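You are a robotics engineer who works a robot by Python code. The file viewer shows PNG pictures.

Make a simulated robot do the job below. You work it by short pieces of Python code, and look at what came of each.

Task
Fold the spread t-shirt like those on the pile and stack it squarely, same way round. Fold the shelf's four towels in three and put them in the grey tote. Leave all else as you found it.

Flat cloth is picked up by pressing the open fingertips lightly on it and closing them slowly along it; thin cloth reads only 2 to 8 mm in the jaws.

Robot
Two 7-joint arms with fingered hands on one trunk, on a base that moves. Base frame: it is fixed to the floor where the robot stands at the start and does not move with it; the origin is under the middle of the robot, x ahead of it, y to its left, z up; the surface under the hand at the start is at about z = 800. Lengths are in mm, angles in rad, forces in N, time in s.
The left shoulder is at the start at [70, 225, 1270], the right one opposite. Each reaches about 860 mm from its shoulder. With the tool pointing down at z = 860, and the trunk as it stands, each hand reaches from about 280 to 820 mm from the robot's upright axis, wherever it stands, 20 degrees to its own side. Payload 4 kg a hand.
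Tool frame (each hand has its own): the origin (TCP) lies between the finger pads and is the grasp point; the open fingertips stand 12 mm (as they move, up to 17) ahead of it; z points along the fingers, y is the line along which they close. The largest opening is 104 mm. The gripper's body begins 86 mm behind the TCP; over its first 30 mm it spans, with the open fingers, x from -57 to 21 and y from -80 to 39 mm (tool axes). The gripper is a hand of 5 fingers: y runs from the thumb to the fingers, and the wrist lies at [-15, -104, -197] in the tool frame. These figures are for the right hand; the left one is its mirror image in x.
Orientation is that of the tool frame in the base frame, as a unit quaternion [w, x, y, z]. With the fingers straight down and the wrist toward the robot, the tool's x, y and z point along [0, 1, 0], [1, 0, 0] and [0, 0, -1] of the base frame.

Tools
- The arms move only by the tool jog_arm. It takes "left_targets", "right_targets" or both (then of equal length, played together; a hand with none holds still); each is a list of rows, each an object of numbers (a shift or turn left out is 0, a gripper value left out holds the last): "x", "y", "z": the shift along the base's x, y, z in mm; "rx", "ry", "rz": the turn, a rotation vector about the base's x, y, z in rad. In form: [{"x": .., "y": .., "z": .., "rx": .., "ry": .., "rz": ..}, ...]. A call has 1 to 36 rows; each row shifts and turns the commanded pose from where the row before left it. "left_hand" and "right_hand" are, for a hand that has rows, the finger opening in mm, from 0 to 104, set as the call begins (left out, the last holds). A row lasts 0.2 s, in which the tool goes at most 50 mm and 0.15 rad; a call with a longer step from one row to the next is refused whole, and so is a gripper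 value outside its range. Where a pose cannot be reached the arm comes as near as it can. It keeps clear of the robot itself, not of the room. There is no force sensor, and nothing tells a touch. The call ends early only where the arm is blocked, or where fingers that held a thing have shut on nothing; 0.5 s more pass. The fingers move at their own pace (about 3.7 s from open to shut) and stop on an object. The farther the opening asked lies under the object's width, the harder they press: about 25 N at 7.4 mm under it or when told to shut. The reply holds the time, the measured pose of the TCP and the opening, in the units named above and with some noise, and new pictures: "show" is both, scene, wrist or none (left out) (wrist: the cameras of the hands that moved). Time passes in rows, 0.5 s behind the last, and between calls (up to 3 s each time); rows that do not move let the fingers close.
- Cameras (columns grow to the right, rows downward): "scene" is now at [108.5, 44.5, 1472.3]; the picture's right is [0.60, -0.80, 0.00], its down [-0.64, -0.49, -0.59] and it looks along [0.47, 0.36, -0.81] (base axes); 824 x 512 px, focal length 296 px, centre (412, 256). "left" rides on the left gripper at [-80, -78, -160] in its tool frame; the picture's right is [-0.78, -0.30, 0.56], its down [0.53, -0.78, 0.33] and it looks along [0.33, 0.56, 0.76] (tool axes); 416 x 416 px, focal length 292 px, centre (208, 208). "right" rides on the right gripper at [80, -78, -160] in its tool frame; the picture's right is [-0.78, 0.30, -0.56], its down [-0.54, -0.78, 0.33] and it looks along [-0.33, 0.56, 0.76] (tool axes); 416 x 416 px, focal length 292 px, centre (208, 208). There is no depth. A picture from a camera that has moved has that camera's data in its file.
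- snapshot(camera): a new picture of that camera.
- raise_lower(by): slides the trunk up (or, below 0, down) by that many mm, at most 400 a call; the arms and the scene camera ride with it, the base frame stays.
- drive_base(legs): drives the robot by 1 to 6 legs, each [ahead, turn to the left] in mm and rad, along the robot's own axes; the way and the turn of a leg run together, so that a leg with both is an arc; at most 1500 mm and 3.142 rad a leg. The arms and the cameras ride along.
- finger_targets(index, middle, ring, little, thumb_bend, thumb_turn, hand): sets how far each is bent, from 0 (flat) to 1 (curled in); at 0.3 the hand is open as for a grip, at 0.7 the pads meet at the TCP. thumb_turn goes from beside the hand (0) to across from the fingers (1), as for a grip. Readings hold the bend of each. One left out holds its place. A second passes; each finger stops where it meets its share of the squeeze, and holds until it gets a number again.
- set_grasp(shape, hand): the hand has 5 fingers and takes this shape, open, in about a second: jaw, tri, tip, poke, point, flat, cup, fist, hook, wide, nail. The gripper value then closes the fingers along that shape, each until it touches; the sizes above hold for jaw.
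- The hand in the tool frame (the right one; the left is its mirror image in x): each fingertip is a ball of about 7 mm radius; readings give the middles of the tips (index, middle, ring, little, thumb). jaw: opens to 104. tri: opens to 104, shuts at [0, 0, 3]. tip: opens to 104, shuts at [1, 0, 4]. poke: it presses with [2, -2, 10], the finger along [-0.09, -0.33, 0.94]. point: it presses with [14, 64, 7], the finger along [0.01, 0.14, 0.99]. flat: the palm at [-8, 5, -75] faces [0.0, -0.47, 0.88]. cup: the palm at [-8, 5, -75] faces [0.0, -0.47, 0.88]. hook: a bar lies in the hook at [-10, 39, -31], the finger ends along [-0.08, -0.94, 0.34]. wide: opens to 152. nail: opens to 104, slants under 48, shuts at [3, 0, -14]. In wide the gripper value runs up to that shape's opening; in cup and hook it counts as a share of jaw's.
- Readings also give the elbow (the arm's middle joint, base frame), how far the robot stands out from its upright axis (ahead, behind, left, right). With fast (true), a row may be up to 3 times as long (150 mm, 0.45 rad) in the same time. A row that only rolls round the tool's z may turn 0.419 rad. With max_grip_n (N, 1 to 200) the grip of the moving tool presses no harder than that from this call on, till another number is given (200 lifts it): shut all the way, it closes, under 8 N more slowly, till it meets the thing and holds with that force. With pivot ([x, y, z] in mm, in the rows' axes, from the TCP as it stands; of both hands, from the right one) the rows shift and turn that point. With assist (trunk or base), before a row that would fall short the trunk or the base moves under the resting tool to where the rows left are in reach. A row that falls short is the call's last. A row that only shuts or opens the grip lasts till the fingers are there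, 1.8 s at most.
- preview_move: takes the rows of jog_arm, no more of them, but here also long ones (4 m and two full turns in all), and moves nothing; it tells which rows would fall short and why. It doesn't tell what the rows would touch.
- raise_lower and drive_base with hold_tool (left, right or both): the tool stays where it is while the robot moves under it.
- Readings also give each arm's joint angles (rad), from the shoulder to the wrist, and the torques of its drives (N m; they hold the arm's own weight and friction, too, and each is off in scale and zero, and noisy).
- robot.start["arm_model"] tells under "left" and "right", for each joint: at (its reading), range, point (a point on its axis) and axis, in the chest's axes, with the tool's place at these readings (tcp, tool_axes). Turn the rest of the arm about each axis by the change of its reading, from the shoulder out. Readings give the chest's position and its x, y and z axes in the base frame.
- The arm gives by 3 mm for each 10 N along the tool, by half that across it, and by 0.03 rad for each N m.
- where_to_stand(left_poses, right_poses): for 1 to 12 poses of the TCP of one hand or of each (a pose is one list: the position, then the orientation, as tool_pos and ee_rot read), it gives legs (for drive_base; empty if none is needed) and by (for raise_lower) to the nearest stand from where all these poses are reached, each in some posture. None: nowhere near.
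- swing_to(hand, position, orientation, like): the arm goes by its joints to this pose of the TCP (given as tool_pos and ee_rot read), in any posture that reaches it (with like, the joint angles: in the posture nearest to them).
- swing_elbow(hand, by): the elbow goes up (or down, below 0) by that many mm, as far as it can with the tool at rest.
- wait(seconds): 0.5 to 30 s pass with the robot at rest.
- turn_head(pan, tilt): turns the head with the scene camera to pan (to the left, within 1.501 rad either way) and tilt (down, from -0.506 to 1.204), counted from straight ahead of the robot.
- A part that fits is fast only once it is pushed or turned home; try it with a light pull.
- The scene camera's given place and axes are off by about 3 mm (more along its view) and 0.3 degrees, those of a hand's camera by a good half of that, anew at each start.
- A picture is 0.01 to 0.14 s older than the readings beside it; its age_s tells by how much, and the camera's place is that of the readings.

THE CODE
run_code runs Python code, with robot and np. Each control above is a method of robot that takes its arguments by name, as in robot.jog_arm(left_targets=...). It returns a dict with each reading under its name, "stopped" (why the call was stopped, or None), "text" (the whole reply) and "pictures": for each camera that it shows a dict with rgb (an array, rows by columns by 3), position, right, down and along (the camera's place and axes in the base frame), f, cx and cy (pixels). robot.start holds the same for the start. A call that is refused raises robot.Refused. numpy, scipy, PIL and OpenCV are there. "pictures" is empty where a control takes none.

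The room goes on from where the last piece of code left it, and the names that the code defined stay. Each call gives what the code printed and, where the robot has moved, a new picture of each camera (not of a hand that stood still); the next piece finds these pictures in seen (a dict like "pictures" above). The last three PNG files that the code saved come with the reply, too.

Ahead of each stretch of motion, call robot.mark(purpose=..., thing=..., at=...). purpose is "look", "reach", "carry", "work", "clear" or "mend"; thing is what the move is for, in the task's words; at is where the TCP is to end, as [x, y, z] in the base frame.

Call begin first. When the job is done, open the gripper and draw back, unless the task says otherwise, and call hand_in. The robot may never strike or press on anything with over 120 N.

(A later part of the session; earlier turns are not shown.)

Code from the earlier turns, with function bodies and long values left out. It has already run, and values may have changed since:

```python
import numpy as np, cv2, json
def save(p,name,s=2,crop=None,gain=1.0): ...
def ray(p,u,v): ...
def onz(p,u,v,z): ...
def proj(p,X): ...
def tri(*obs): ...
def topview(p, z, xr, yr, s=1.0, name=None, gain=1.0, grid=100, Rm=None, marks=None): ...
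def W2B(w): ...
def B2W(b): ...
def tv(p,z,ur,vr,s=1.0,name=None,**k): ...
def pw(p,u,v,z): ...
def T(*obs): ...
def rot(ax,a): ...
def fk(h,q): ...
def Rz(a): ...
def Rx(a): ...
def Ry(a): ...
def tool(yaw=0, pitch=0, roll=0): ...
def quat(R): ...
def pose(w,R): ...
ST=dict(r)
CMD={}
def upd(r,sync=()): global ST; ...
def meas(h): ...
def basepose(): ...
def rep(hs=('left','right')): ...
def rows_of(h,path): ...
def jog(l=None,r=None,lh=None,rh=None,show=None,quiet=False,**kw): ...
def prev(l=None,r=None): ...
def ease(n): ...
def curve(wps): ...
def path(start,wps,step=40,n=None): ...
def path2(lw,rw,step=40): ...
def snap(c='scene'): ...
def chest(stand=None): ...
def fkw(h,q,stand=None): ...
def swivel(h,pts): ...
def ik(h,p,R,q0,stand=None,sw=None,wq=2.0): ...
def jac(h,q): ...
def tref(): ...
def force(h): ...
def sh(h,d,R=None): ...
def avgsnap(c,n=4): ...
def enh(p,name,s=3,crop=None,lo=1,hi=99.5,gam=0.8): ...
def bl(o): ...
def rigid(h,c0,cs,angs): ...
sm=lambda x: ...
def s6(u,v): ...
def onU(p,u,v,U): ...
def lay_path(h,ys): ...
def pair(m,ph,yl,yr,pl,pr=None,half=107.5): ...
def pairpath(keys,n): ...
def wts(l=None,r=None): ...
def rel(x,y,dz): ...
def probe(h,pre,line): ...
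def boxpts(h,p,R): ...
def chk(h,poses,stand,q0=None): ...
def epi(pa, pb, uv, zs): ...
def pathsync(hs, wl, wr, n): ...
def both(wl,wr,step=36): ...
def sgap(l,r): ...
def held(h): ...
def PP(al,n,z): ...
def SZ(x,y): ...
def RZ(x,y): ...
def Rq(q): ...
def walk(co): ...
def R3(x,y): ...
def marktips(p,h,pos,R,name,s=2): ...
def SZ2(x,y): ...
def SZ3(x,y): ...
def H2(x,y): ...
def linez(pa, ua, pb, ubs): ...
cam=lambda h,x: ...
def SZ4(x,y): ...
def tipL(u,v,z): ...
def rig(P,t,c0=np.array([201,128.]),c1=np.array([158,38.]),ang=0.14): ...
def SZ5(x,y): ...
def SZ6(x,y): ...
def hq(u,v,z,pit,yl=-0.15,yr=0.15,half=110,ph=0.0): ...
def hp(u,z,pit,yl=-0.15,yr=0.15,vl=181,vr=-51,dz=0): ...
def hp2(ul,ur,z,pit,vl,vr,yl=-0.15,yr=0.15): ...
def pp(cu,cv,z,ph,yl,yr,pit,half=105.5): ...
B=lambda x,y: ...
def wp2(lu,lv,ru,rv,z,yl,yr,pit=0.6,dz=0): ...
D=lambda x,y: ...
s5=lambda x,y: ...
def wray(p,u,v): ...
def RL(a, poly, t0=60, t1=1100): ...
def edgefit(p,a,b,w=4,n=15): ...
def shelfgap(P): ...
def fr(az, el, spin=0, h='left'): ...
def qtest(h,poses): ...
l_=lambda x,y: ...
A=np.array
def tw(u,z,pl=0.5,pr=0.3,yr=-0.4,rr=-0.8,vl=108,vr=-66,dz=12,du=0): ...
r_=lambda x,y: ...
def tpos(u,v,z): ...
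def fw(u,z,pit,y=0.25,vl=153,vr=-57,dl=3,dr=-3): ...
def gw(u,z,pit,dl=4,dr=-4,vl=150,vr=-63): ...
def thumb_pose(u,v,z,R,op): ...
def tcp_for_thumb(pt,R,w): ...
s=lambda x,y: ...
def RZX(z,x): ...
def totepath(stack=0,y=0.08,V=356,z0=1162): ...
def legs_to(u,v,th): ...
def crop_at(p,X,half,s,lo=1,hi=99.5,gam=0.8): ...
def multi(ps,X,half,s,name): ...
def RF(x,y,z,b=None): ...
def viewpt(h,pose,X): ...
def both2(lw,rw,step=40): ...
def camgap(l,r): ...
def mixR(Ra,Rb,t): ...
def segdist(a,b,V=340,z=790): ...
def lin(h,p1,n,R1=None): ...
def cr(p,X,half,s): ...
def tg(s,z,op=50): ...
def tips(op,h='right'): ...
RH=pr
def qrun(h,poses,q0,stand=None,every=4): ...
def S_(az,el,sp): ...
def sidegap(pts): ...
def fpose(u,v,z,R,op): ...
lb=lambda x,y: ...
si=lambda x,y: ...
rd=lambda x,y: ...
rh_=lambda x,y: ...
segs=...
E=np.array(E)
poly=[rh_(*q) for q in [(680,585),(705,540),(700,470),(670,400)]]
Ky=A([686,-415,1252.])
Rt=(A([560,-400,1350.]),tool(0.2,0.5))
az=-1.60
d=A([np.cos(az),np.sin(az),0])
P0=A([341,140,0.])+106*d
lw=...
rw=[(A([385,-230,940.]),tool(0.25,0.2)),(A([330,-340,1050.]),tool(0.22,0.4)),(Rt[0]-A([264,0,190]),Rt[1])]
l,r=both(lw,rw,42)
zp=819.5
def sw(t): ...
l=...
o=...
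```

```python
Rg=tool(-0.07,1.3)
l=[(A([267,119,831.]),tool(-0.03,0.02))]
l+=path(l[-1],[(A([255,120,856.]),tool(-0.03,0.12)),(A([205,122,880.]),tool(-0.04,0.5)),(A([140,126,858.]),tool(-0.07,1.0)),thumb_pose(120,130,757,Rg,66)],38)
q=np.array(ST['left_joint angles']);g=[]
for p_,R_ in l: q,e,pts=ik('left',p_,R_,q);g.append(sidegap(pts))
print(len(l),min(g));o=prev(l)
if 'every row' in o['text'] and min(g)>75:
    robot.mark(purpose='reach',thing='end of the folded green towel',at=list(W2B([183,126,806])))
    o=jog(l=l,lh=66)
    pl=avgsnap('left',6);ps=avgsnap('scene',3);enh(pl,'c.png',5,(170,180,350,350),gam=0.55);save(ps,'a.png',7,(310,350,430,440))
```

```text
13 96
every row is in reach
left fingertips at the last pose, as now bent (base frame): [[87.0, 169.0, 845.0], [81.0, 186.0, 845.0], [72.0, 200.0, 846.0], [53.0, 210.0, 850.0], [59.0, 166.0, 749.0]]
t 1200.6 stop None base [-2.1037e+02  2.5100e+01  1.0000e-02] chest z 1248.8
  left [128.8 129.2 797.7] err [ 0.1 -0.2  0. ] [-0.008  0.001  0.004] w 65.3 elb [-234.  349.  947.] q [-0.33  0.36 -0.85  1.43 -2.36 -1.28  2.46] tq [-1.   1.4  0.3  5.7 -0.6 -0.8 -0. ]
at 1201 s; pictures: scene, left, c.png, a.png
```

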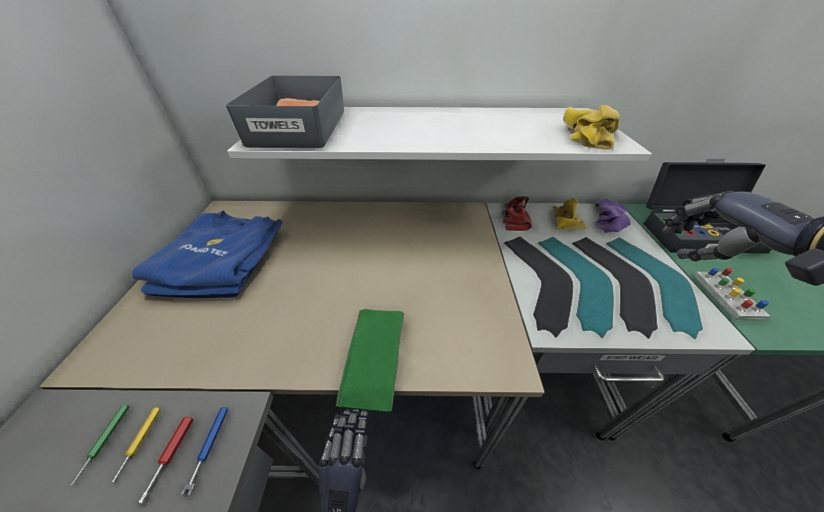

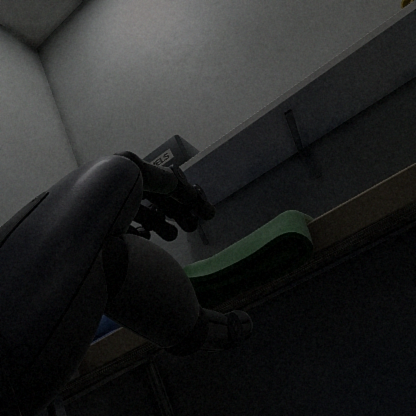

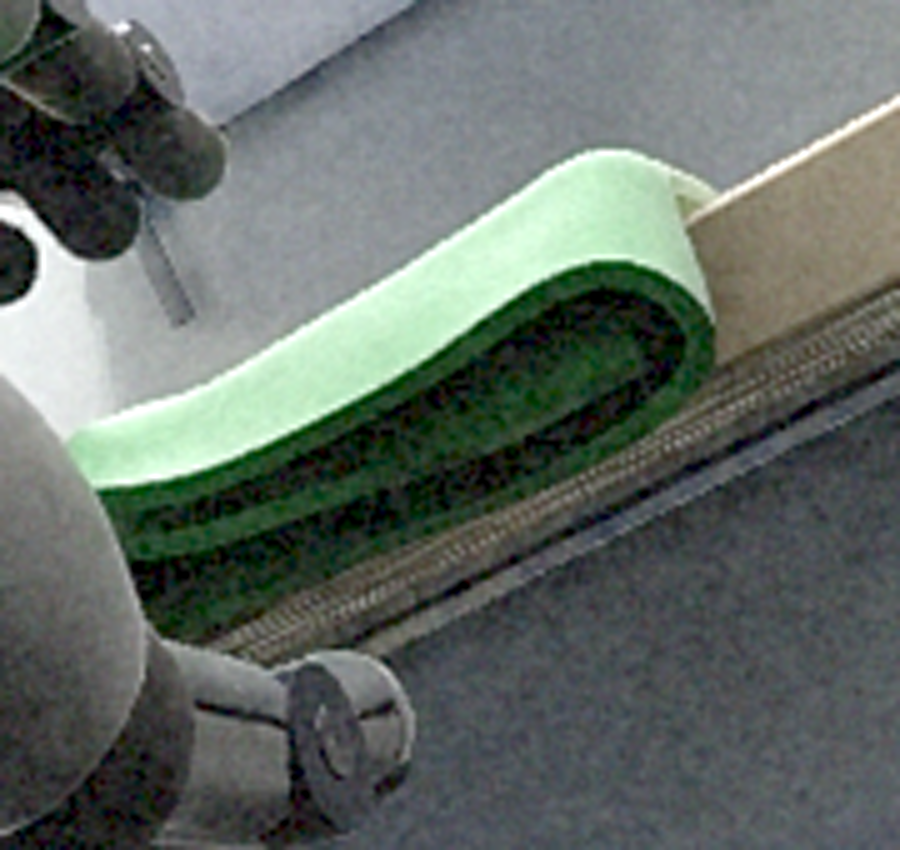

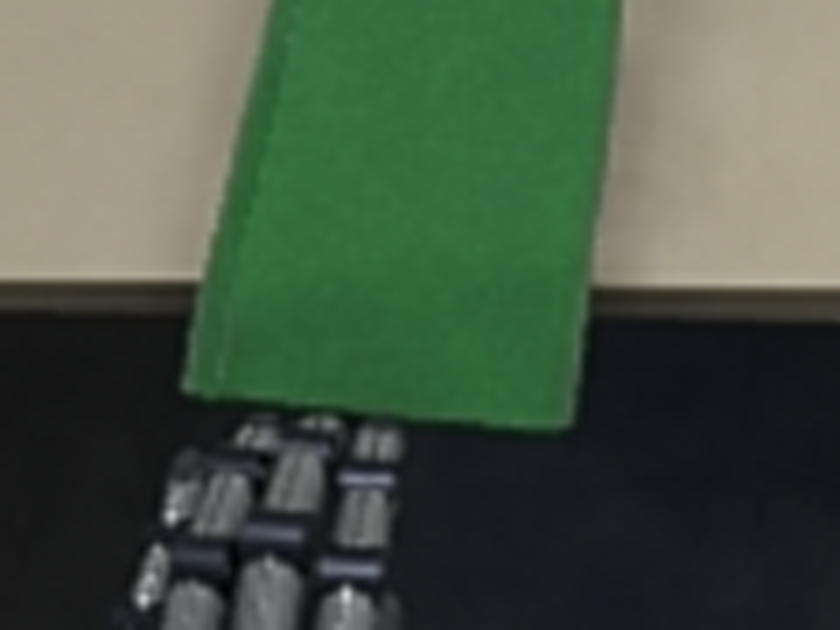

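```python
print([onU(pl,240,295.6,U) for U in (168,178)],[onU(pl,240,265,U) for U in (160,)])
Vg=127
l=[thumb_pose(u,Vg+dv,z,Rg,66) for u,dv,z in [(145,2,758),(172,1,759),(191,0,760),(191,0,768),(186,0,777),(180,0,786),(179,0,792)]]
o=prev(l)
if 'every row' in o['text']:
    o=jog(l=l)
    pl=avgsnap('left',6);enh(pl,'c.png',5,(170,200,370,370),gam=0.55)
```

```text
[array([168. , 138. , 773.6]), array([178. , 141.5, 773.9])] [array([160. , 124.6, 792.6])]
every row is in reach
left fingertips at the last pose, as now bent (base frame): [[140.0, 189.0, 870.0], [134.0, 205.0, 870.0], [125.0, 220.0, 871.0], [110.0, 230.0, 877.0], [117.0, 187.0, 793.0]]
t 1202.3 stop None base [-2.1037e+02  2.5100e+01  1.0000e-02] chest z 1248.3
  left [187.8 126.2 832.2] err [ 0.1 -0.2 -0.5] [-0.007  0.007  0.004] w 65.3 elb [-212.  351.  942.] q [-0.26  0.36 -0.8   1.55 -2.28 -1.11  2.39] tq [ 0.8  1.3  0.6  6.5 -0.7 -0.8 -0. ]
at 1202 s; pictures: scene, left, c.png
```

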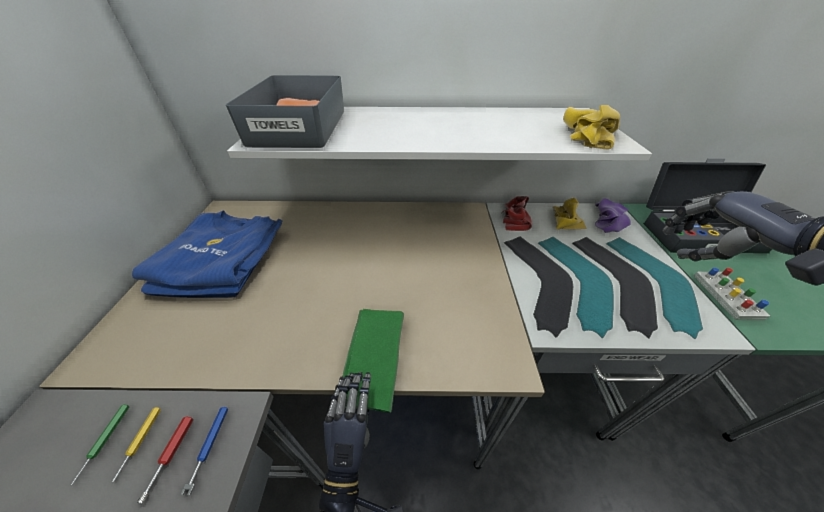

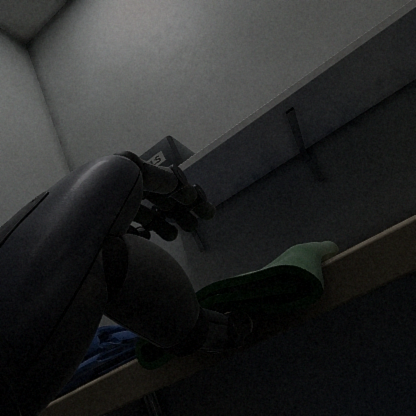

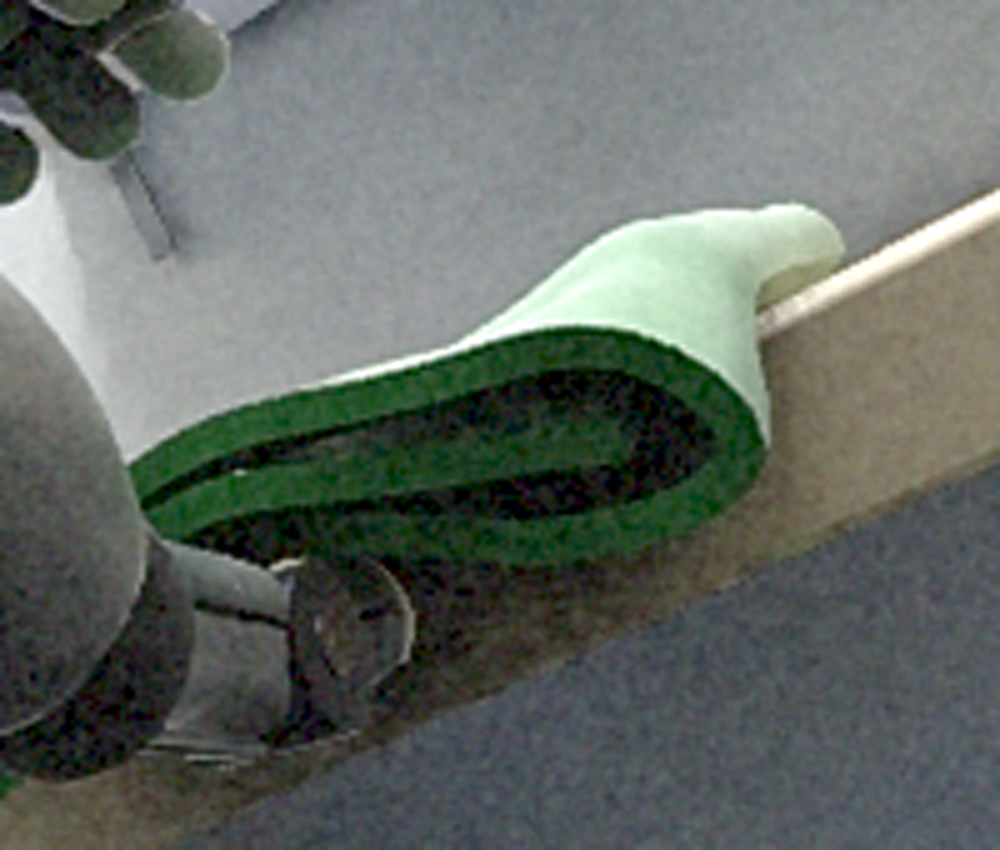

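```python
l=lin('left',[184,126.5,808],9)+[(A([184,126.5,808.]),Rg)]*2
o=jog(l=l,lh=0);ft=np.array(ST['left_fingertips']);print(ft.round(1))
lw=[(A([192,126,850.]),tool(-0.06,1.26)),(A([237,128,930.]),tool(-0.05,1.15)),(A([317,140,1020.]),tool(-0.02,1.0)),(A([385,180,1120.]),tool(0.05,0.88)),(A([445,245,1230.]),tool(0.1,0.86)),(A([490,305,1318.]),tool(0.12,0.85))]
l=path('left',lw,36);print(len(l));o=prev(l)
q,mx=qrun('left',l,ST['left_joint angles'],None,4)
if 'every row' in o['text'] and ft[0,1]-ft[4,1]>17:
    robot.mark(purpose='carry',thing='folded green towel to the grey tote',at=list(W2B([730,350,1245])))
    o=jog(l=l);print(np.array(ST['left_fingertips']).round(1))
    ps=snap('scene');enh(avgsnap('left',3),'b.png',2)
```

```text
t 1205.0 stop None base [-2.1037e+02  2.5100e+01  1.0000e-02] chest z 1248.3
  left [183.8 127.  809.2] err [-0.2  0.5  1.2] [-0.007  0.003  0.003] w 0.0 elb [-205.  345.  939.] q [-0.24  0.34 -0.83  1.44 -2.3  -1.18  2.44] tq [ 0.3  1.4  0.4  5.6 -0.4 -0.5 -0.1]
[[ -4.7   5.4   4.7]
 [ 10.8   5.6   6. ]
 [ 28.    2.1   0.9]
 [ 42.9   6.4 -12.5]
 [ -0.4 -16.7   4.3]]
19
every row is in reach
left fingertips at the last pose, as now bent (base frame): [[341.0, 469.0, 1318.0], [334.0, 486.0, 1319.0], [321.0, 497.0, 1319.0], [306.0, 506.0, 1328.0], [326.0, 468.0, 1303.0]]
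[185. 126. 820.] 0.0 [-0.25  0.36 -0.82  1.5  -2.29 -1.14  2.41] elb [-209.  349.  941.]
[248. 129. 944.] 0.0 [-0.33  0.29 -0.56  2.04 -1.82 -0.58  1.81] elb [-230.  330.  940.]
[ 343.  151. 1055.] 0.0 [ 0.15  0.35 -0.57  2.21 -0.69 -0.9   0.89] elb [-80. 353. 941.]
[ 415.  209. 1173.] 0.0 [ 0.59  0.4  -0.43  2.14 -0.19 -1.21  0.64] elb [  43.  369. 1004.]
[ 475.  283. 1287.] 0.0 [ 0.95  0.45 -0.32  1.88  0.11 -1.26  0.48] elb [ 110.  390. 1091.]
[ 490.  305. 1318.] 0.0 [ 1.05  0.47 -0.3   1.77  0.17 -1.25  0.43] elb [ 123.  394. 1117.]
t 1209.5 stop None base [-2.1037e+02  2.5100e+01  1.0000e-02] chest z 1248.5
  left [ 490.1  305.7 1318.1] err [0.1 0.7 0.1] [-0.003  0.003  0.001] w 0.0 elb [ 127.  376. 1108.] q [ 1.03  0.4  -0.24  1.78  0.15 -1.26  0.36] tq [15.4  2.   3.   3.8 -0.5  1.2  0.1]
[[ -6.5   3.8   4.8]
 [ 11.9   5.1   4.9]
 [ 27.8   0.7   0.3]
 [ 43.9   2.2 -11.8]
 [  0.5 -13.4   3.5]]
at 1210 s; pictures: scene, left, b.png
```

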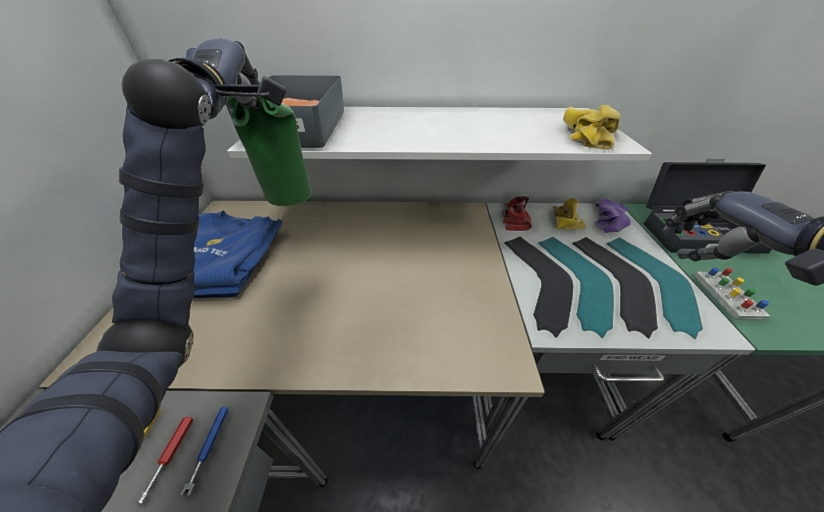

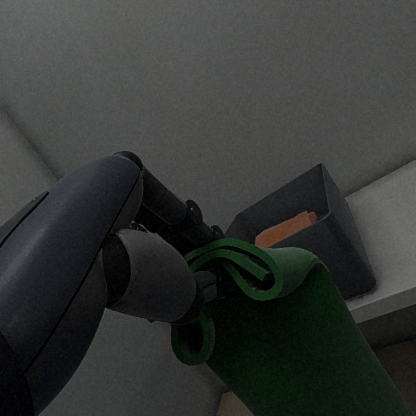

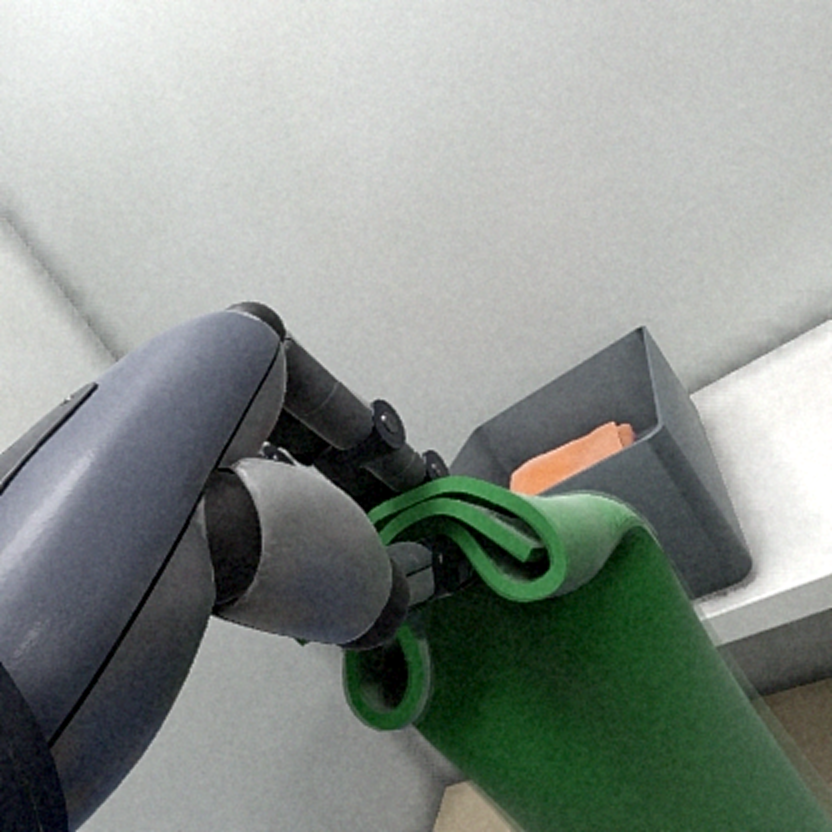

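```python
o=robot.raise_lower(by=190);upd(o,('left','right'))
SK=avgsnap('scene',2);RK=avgsnap('right',4);print([onU(SK,290,206,U) for U in (480,500)],CMD['left'][0])
o=robot.drive_base(legs=[[266.0,0.0]]);upd(o,('left','right'));rep()
SL=avgsnap('scene',3);save(SL,'a.png',4,(130,80,400,310));RM_=avgsnap('right',6);enh(RM_,'c.png',5,(110,170,300,350))
```

```text
[array([ 480. ,  301.5, 1287.1]), array([ 500. ,  311.5, 1273.9])] [ 491.13490883  305.16635025 1507.4       ]
t 1219.1 stop None base [5.678e+01 2.913e+01 2.000e-02] chest z 1438.1
  left [ 758.1  314.8 1506.7] err [0. 0. 0.] [0. 0. 0.] w 0.0 elb [ 392.  383. 1297.] q [ 1.03  0.4  -0.24  1.78  0.14 -1.26  0.36] tq [15.6  2.1  3.1  3.5 -0.5  1.2  0. ]
  right [ 569.2 -393.1 1347.4] err [0. 0. 0.] [0. 0. 0.] w 27.8 elb [  89. -513. 1526.] q [ 0.65  1.92 -0.75  2.08  1.5  -0.24  0.3 ] tq [ 4.4  8.4  8.3 -1.  -0.1  1.1 -0.1]
at 1221 s; pictures: scene, right, left, a.png, c.png
```

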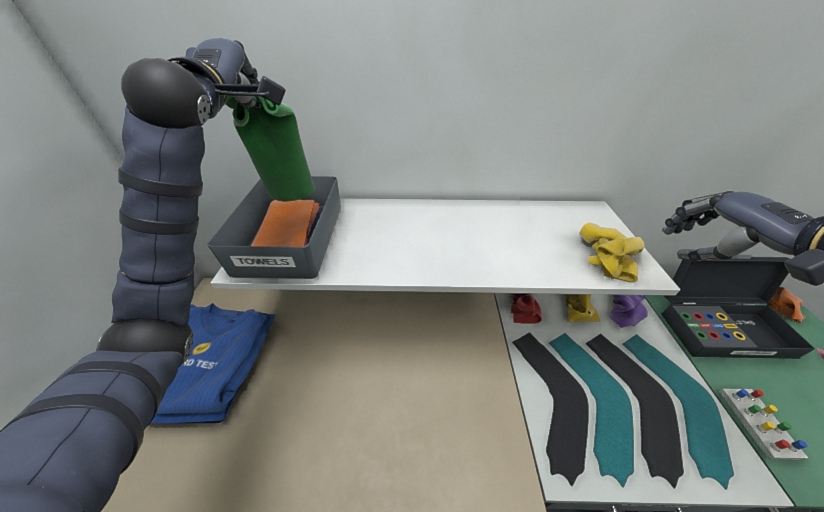

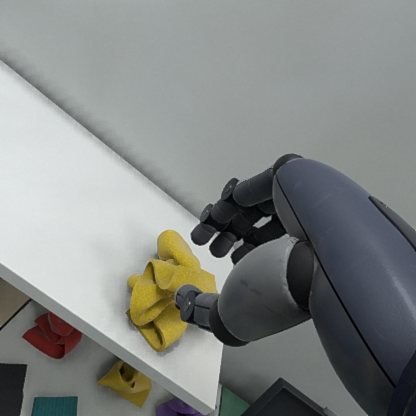

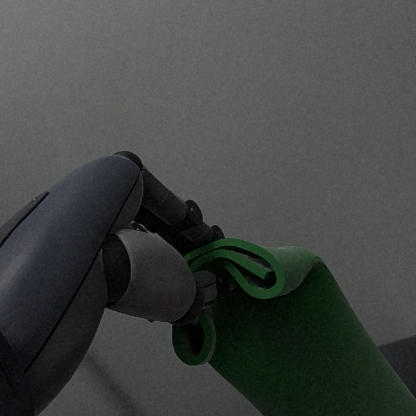

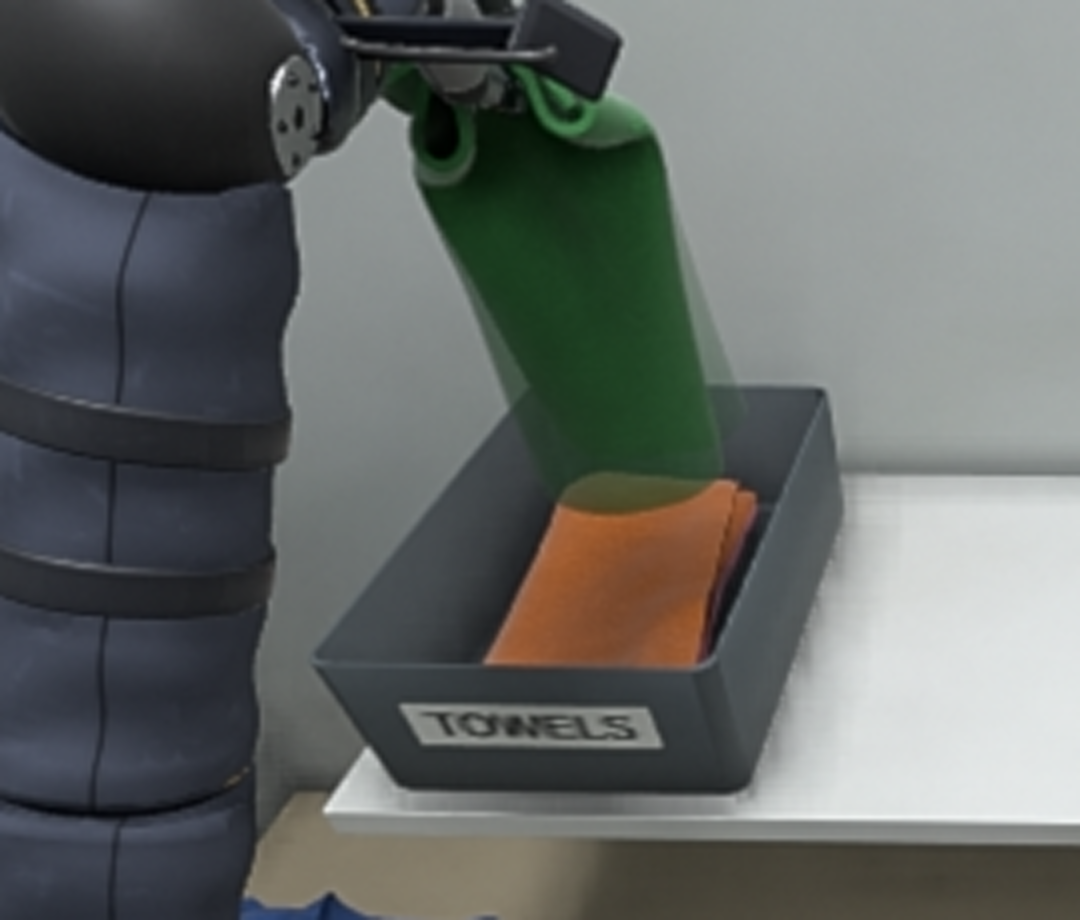

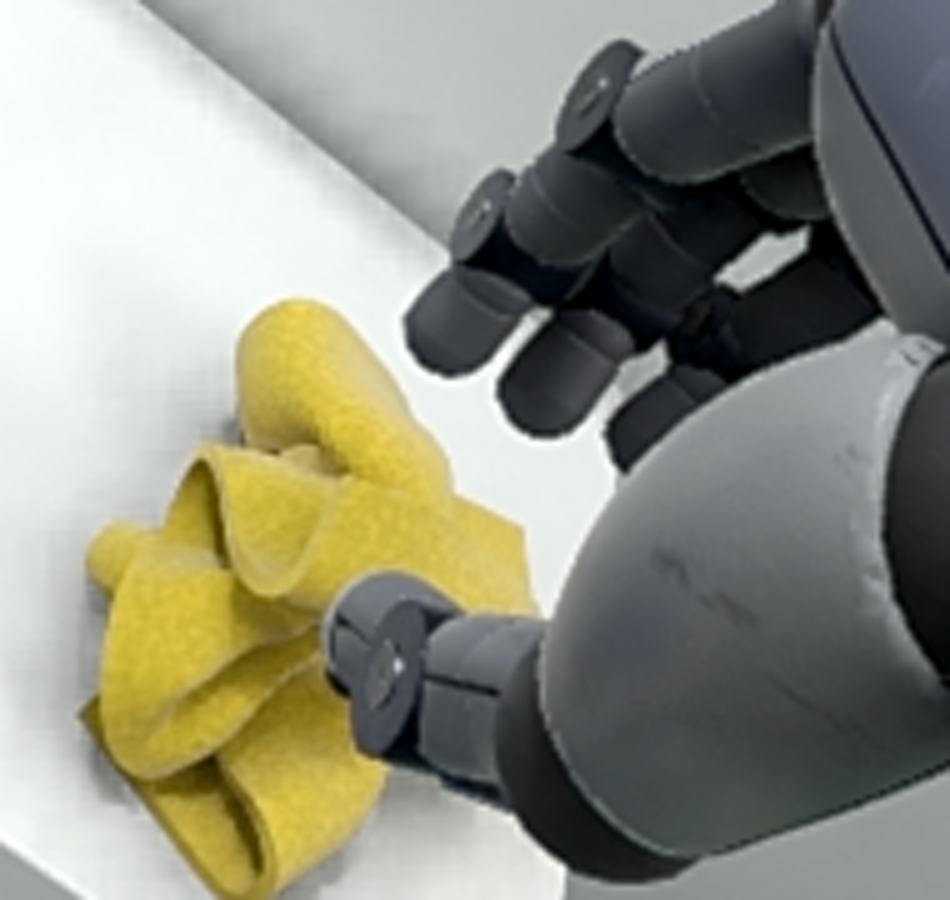

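```python
Vt=355
l=path('left',[(A([815,345,1478.]),tool(0.06,0.8)),(A([842,Vt,1448.]),tool(0.03,0.75)),(A([882,Vt,1443.]),tool(0.02,0.74)),(A([914,Vt,1438.]),tool(0.01,0.74))],18)
print(len(l));o=prev(l)
if 'every row' in o['text']:
    o=jog(l=l)
    ps=avgsnap('scene',3);save(ps,'a.png',6,(200,100,380,280))
```

```text
13
every row is in reach
left fingertips at the last pose, as now bent (base frame): [[711.0, 677.0, 1438.0], [704.0, 695.0, 1439.0], [692.0, 707.0, 1440.0], [679.0, 718.0, 1450.0], [696.0, 678.0, 1428.0]]
t 1227.4 stop None base [5.668e+01 2.917e+01 2.000e-02] chest z 1438.1
  left [ 911.6  354.8 1439.5] err [-2.4 -0.2  1.5] [-0.002 -0.001 -0.002] w 0.0 elb [ 428.  358. 1366.] q [ 1.28  0.33 -0.29  0.9   0.44 -0.74  0.  ] tq [19.6  1.4  1.7  6.8 -0.   1.3  0. ]
at 1228 s; pictures: scene, left, a.png
```

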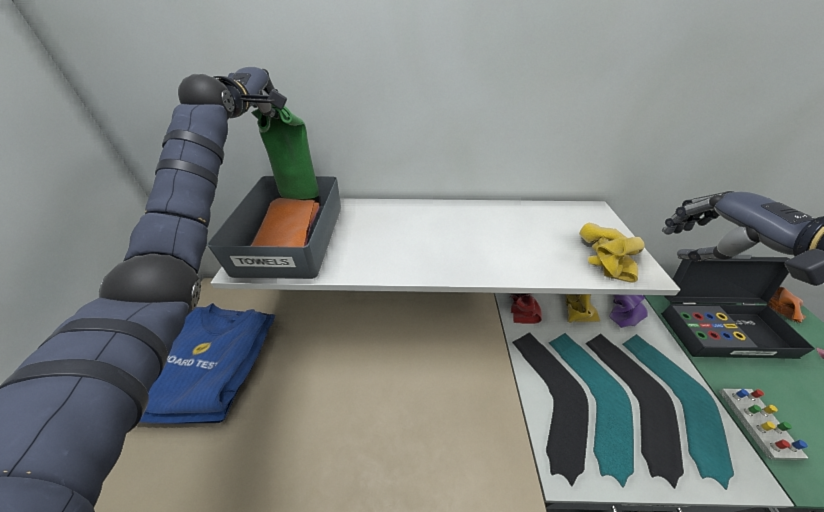

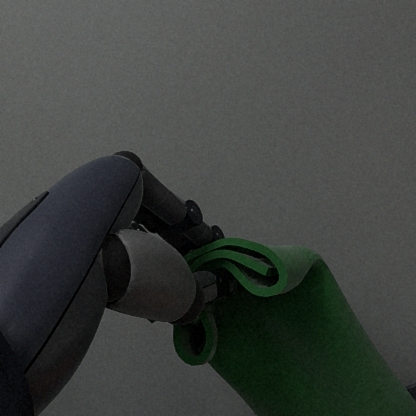

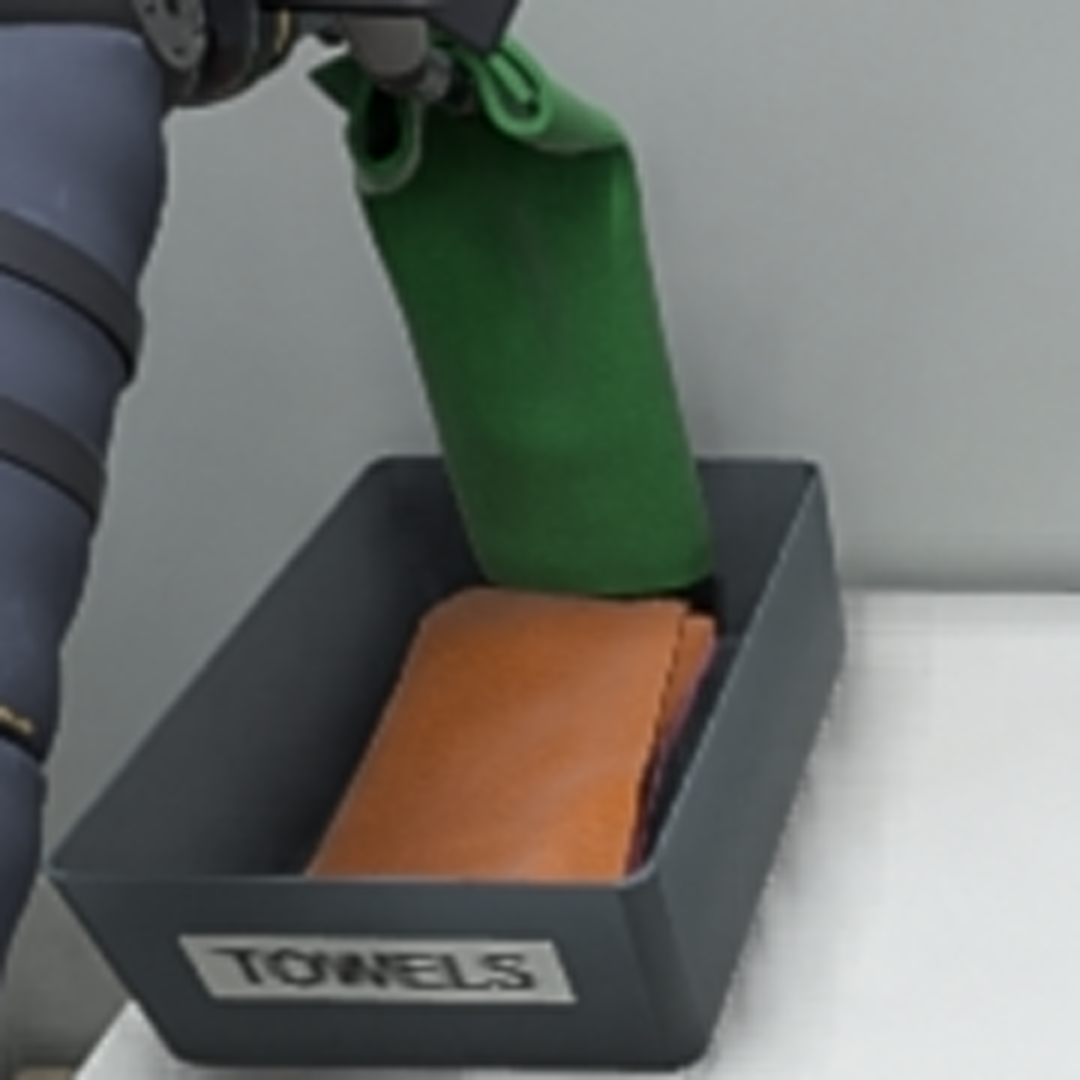

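```python
wp=[(912,363,1428,.72),(899,363,1412,.67),(868,362,1391,.56),(826,361,1362,.42),(783,360,1316,.27),(752,358,1273,.12),(734,357,1246,.05)]
l=path('left',[(A([u,v,z],float),tool(0.0,p_)) for u,v,z,p_ in wp],23)
o=prev(l);q,mx=qrun('left',l,ST['left_joint angles'],None,5)
if 'every row' in o['text']:
    o=jog(l=l)
    ps=avgsnap('scene',3);save(ps,'a.png',6,(180,110,360,290));pl=avgsnap('left',3);enh(pl,'b.png',2)
```

```text
every row is in reach
left fingertips at the last pose, as now bent (base frame): [[542.0, 608.0, 1243.0], [535.0, 626.0, 1243.0], [525.0, 639.0, 1247.0], [520.0, 653.0, 1259.0], [524.0, 608.0, 1243.0]]
[ 913.  361. 1432.] 0.0 [ 1.29  0.33 -0.29  0.86  0.46 -0.73 -0.03] elb [ 428.  360. 1368.]
[ 825.  361. 1361.] 0.0 [ 1.1   0.44 -0.29  1.24  0.49 -1.18  0.1 ] elb [ 397.  394. 1319.]
[ 749.  358. 1268.] 0.0 [ 0.94  0.51 -0.3   1.4   0.55 -1.46  0.16] elb [ 367.  411. 1282.]
[ 734.  357. 1246.] 0.0 [ 0.9   0.51 -0.3   1.42  0.56 -1.49  0.17] elb [ 360.  414. 1273.]
t 1231.0 stop None base [5.668e+01 2.917e+01 2.000e-02] chest z 1438.1
  left [ 731.   356.8 1247.3] err [-3.  -0.2  1.3] [-0.002 -0.002 -0.   ] w 0.0 elb [ 358.  413. 1271.] q [ 0.89  0.51 -0.29  1.44  0.56 -1.51  0.17] tq [16.2  4.3  3.9  4.7 -0.   0.6 -0.1]
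at 1231 s; pictures: scene, left, a.png, b.png
```

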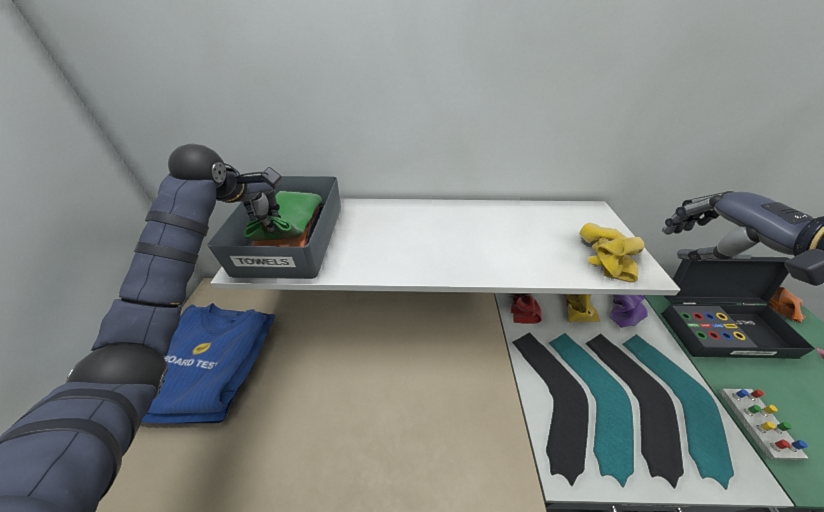

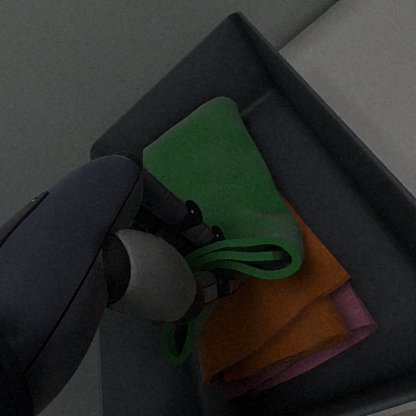

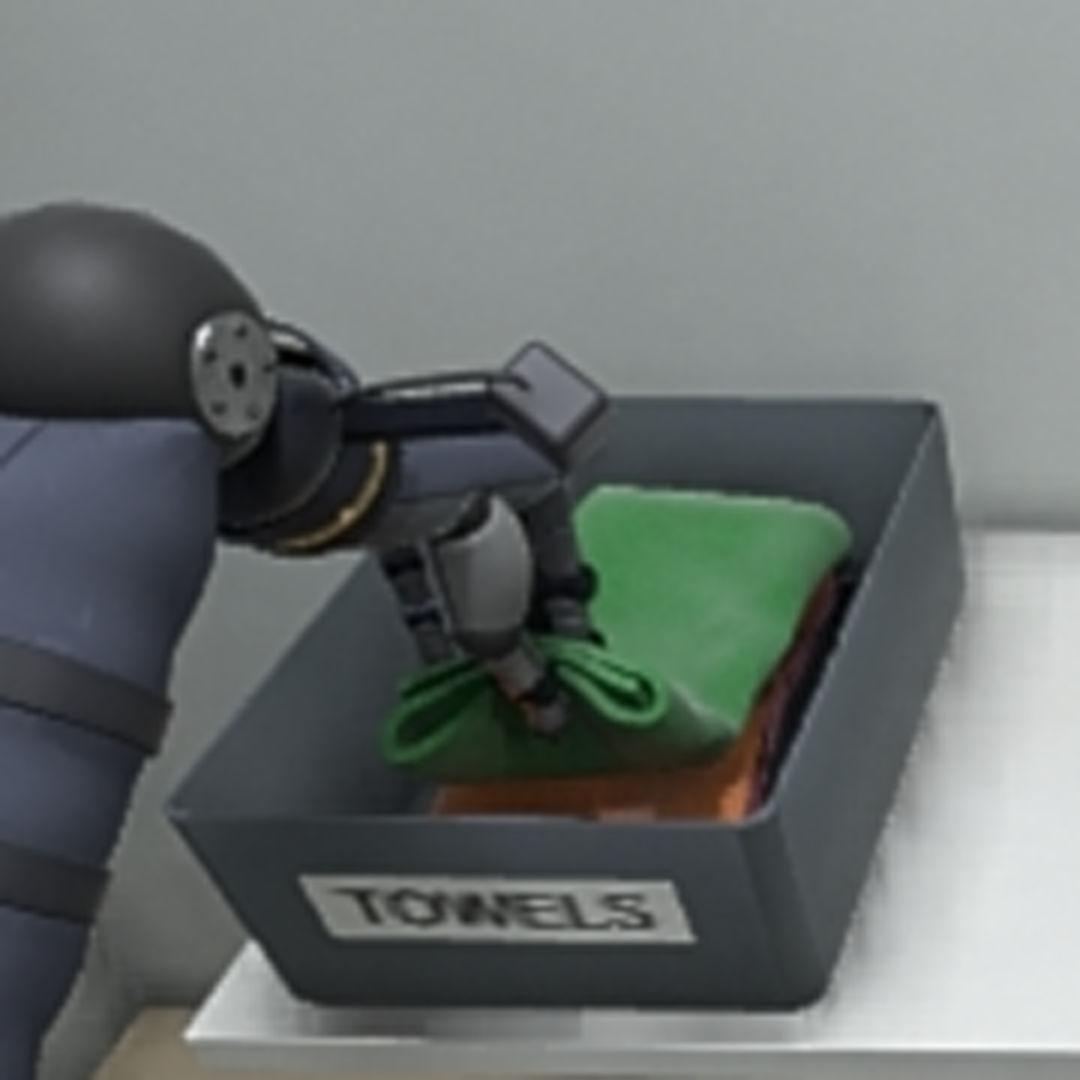

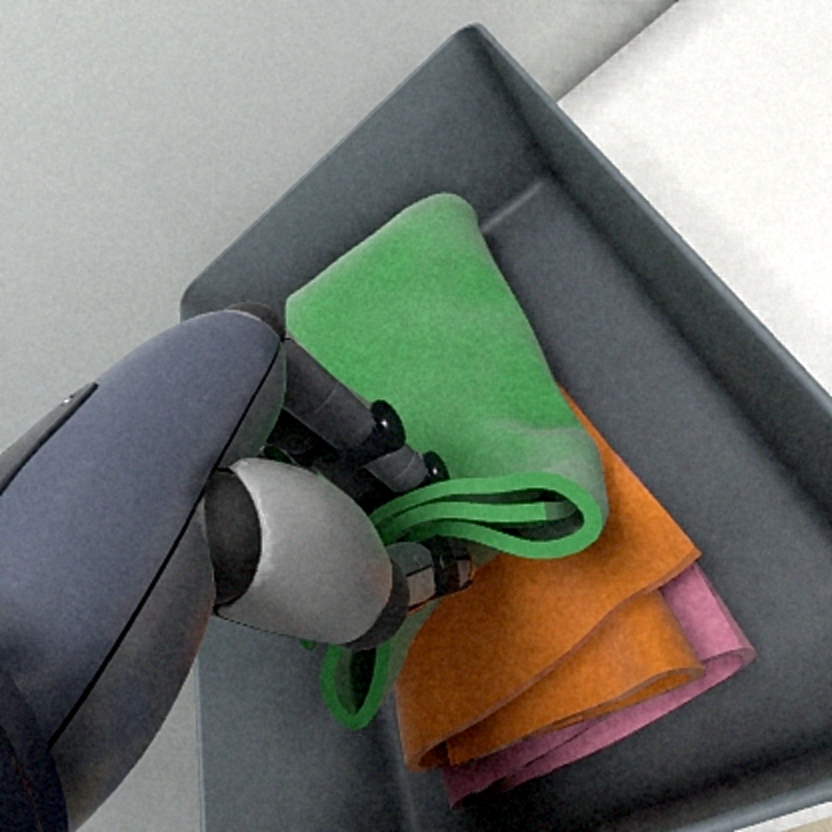

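```python
l=[(A([730,355,1244.]),tool(0,0.06)),(A([727,354,1243.]),tool(0,0.07))]
o=jog(l=l,quiet=True)
robot.mark(purpose='clear',thing='green towel in the tote',at=list(W2B([742,354,1360])))
o=jog(l=[l[-1]]*5,lh=34,quiet=True)
l=path('left',[(A([726,354,1297.]),tool(0,0.06)),(A([738,352,1358.]),tool(0,0.14))],20)
o=jog(l=l)
ps=avgsnap('scene',3);save(ps,'a.png',6,(180,110,360,290));pl=avgsnap('left',3);enh(pl,'b.png',2)
```

```text
t 1235.5 stop None base [5.668e+01 2.917e+01 2.000e-02] chest z 1438.1
  left [ 735.5  352.  1359.7] err [-2.5 -0.   1.7] [ 0.001 -0.003 -0.001] w 35.4 elb [ 388.  411. 1321.] q [ 1.09  0.5  -0.28  1.46  0.56 -1.63  0.18] tq [16.2  3.5  3.7  4.7 -0.2  1.   0. ]
at 1236 s; pictures: scene, left, a.png, b.png
```

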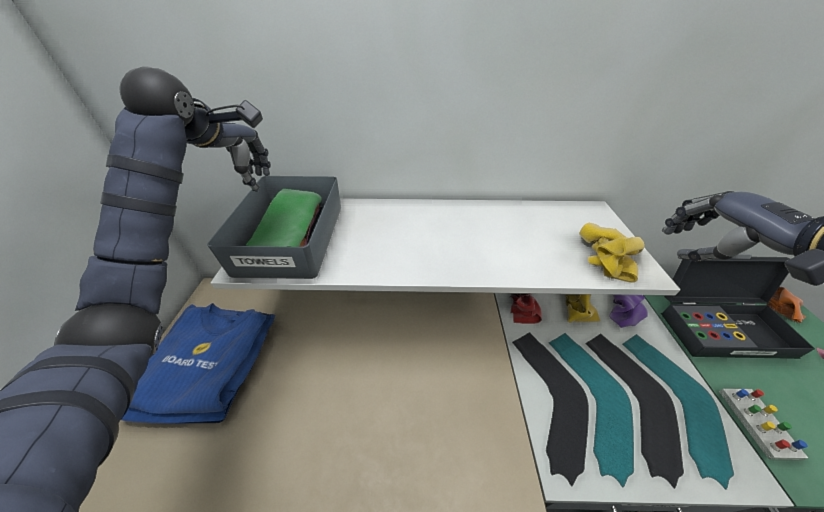

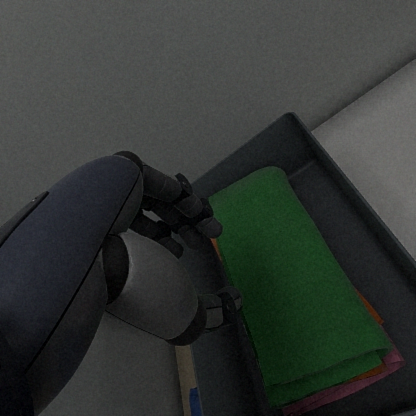

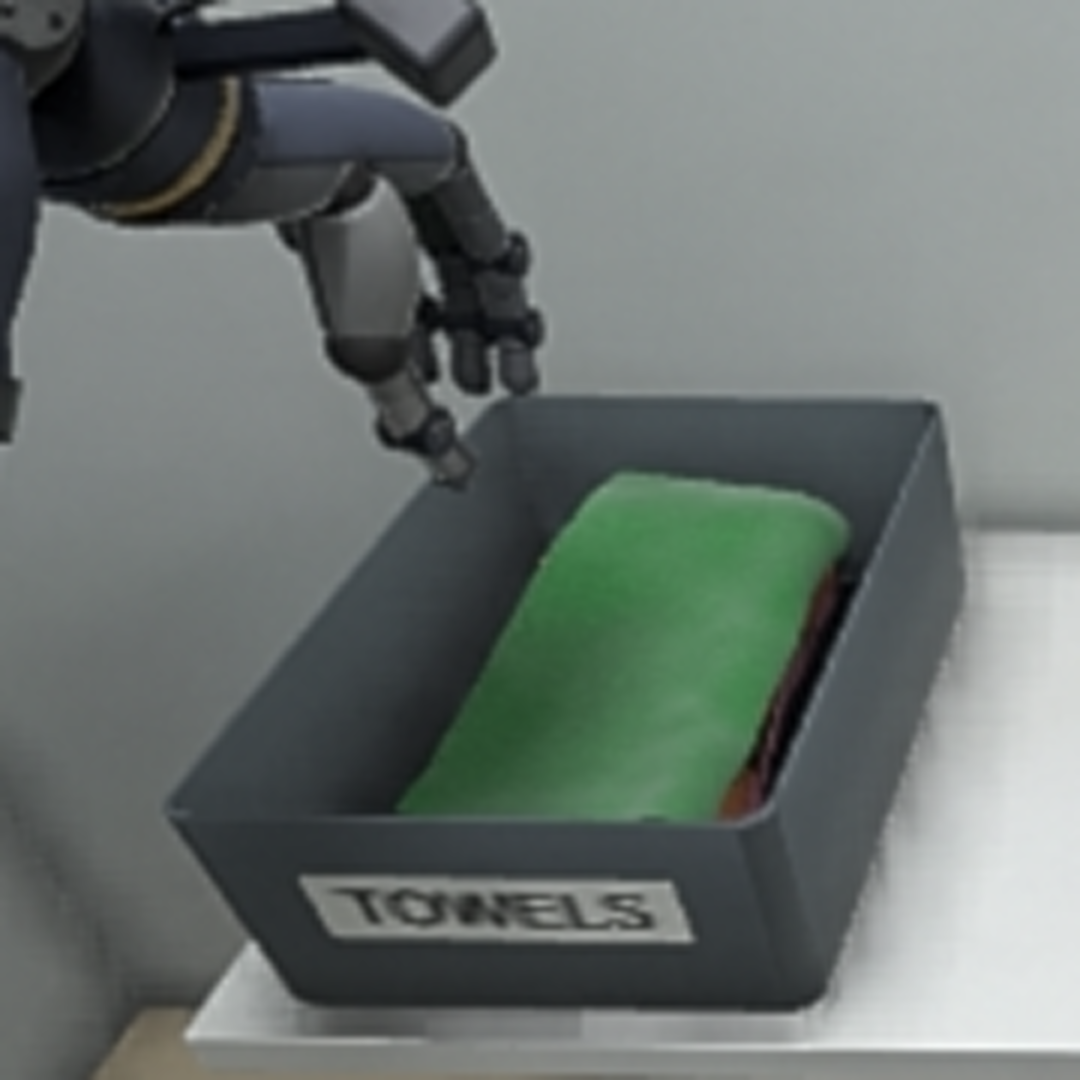

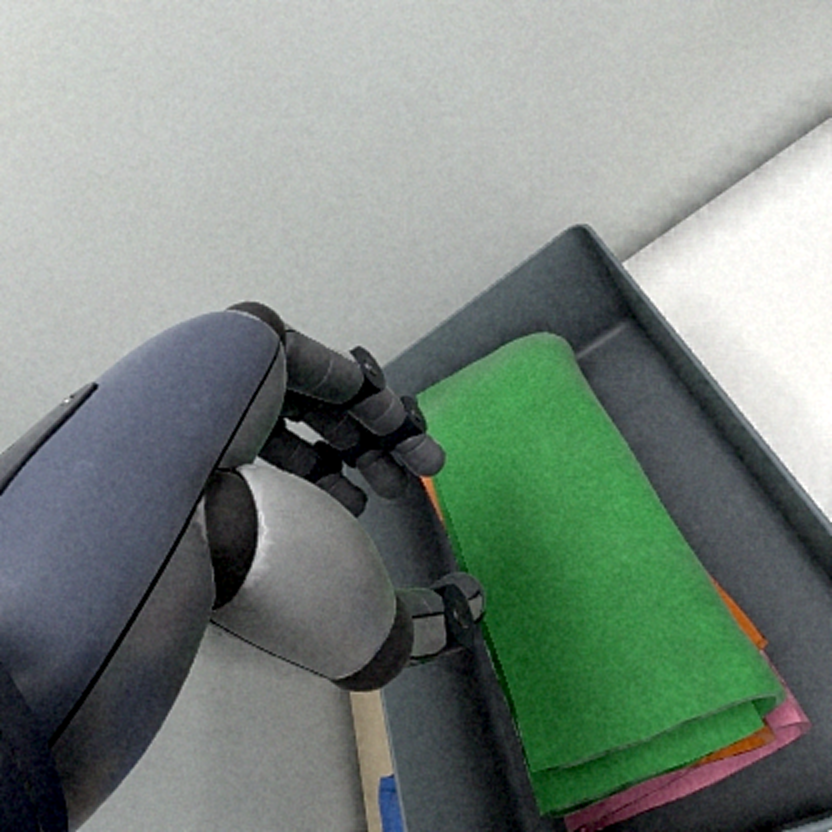

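```python
rm=lambda x,y:(RM_,110+x/5,170+y/5)
print(T(rm(340,482),rh_(680,585)),T(rm(340,482),lb(497,92)),T(rm(340,482),rh_(680,585),lb(497,92),rd(750,225)))
poly=[rh_(*q) for q in [(680,585),(705,540),(700,470),(670,400)]]
for x,y in [(370,485),(400,490),(430,496)]: print('short',RL(rm(x,y),poly,200,450))
poly=[rh_(*q) for q in [(680,585),(600,592),(500,598),(460,560),(445,480),(465,400),(510,335),(522,250)]]
for x,y in [(325,515),(308,555),(280,592),(250,580),(232,540),(222,490)]: print('long',RL(rm(x,y),poly,200,450))
enh(RM_,'a.png',12,(135,245,225,305),gam=1.3)
```

```text
(array([ 684., -411., 1251.]), [3.0, 3.0]) (array([ 685.8, -410.8, 1250.8]), [3.9, 3.9]) (array([ 685.7, -411.3, 1251.5]), [4.3, 1.9, 3.6, 1.0])
short (array([ 685., -417., 1251.]), 2.3)
short (array([ 710., -430., 1238.]), 0.1)
short (array([ 706., -436., 1244.]), 0.4)
long (array([ 676., -412., 1243.]), 0.1)
long (array([ 697., -422., 1214.]), 0.1)
long (array([ 675., -418., 1218.]), 1.3)
long (array([ 672., -410., 1218.]), 3.7)
long (array([ 673., -400., 1224.]), 0.0)
long (array([ 689., -393., 1221.]), 0.1)
at 1236 s; pictures: a.png
```

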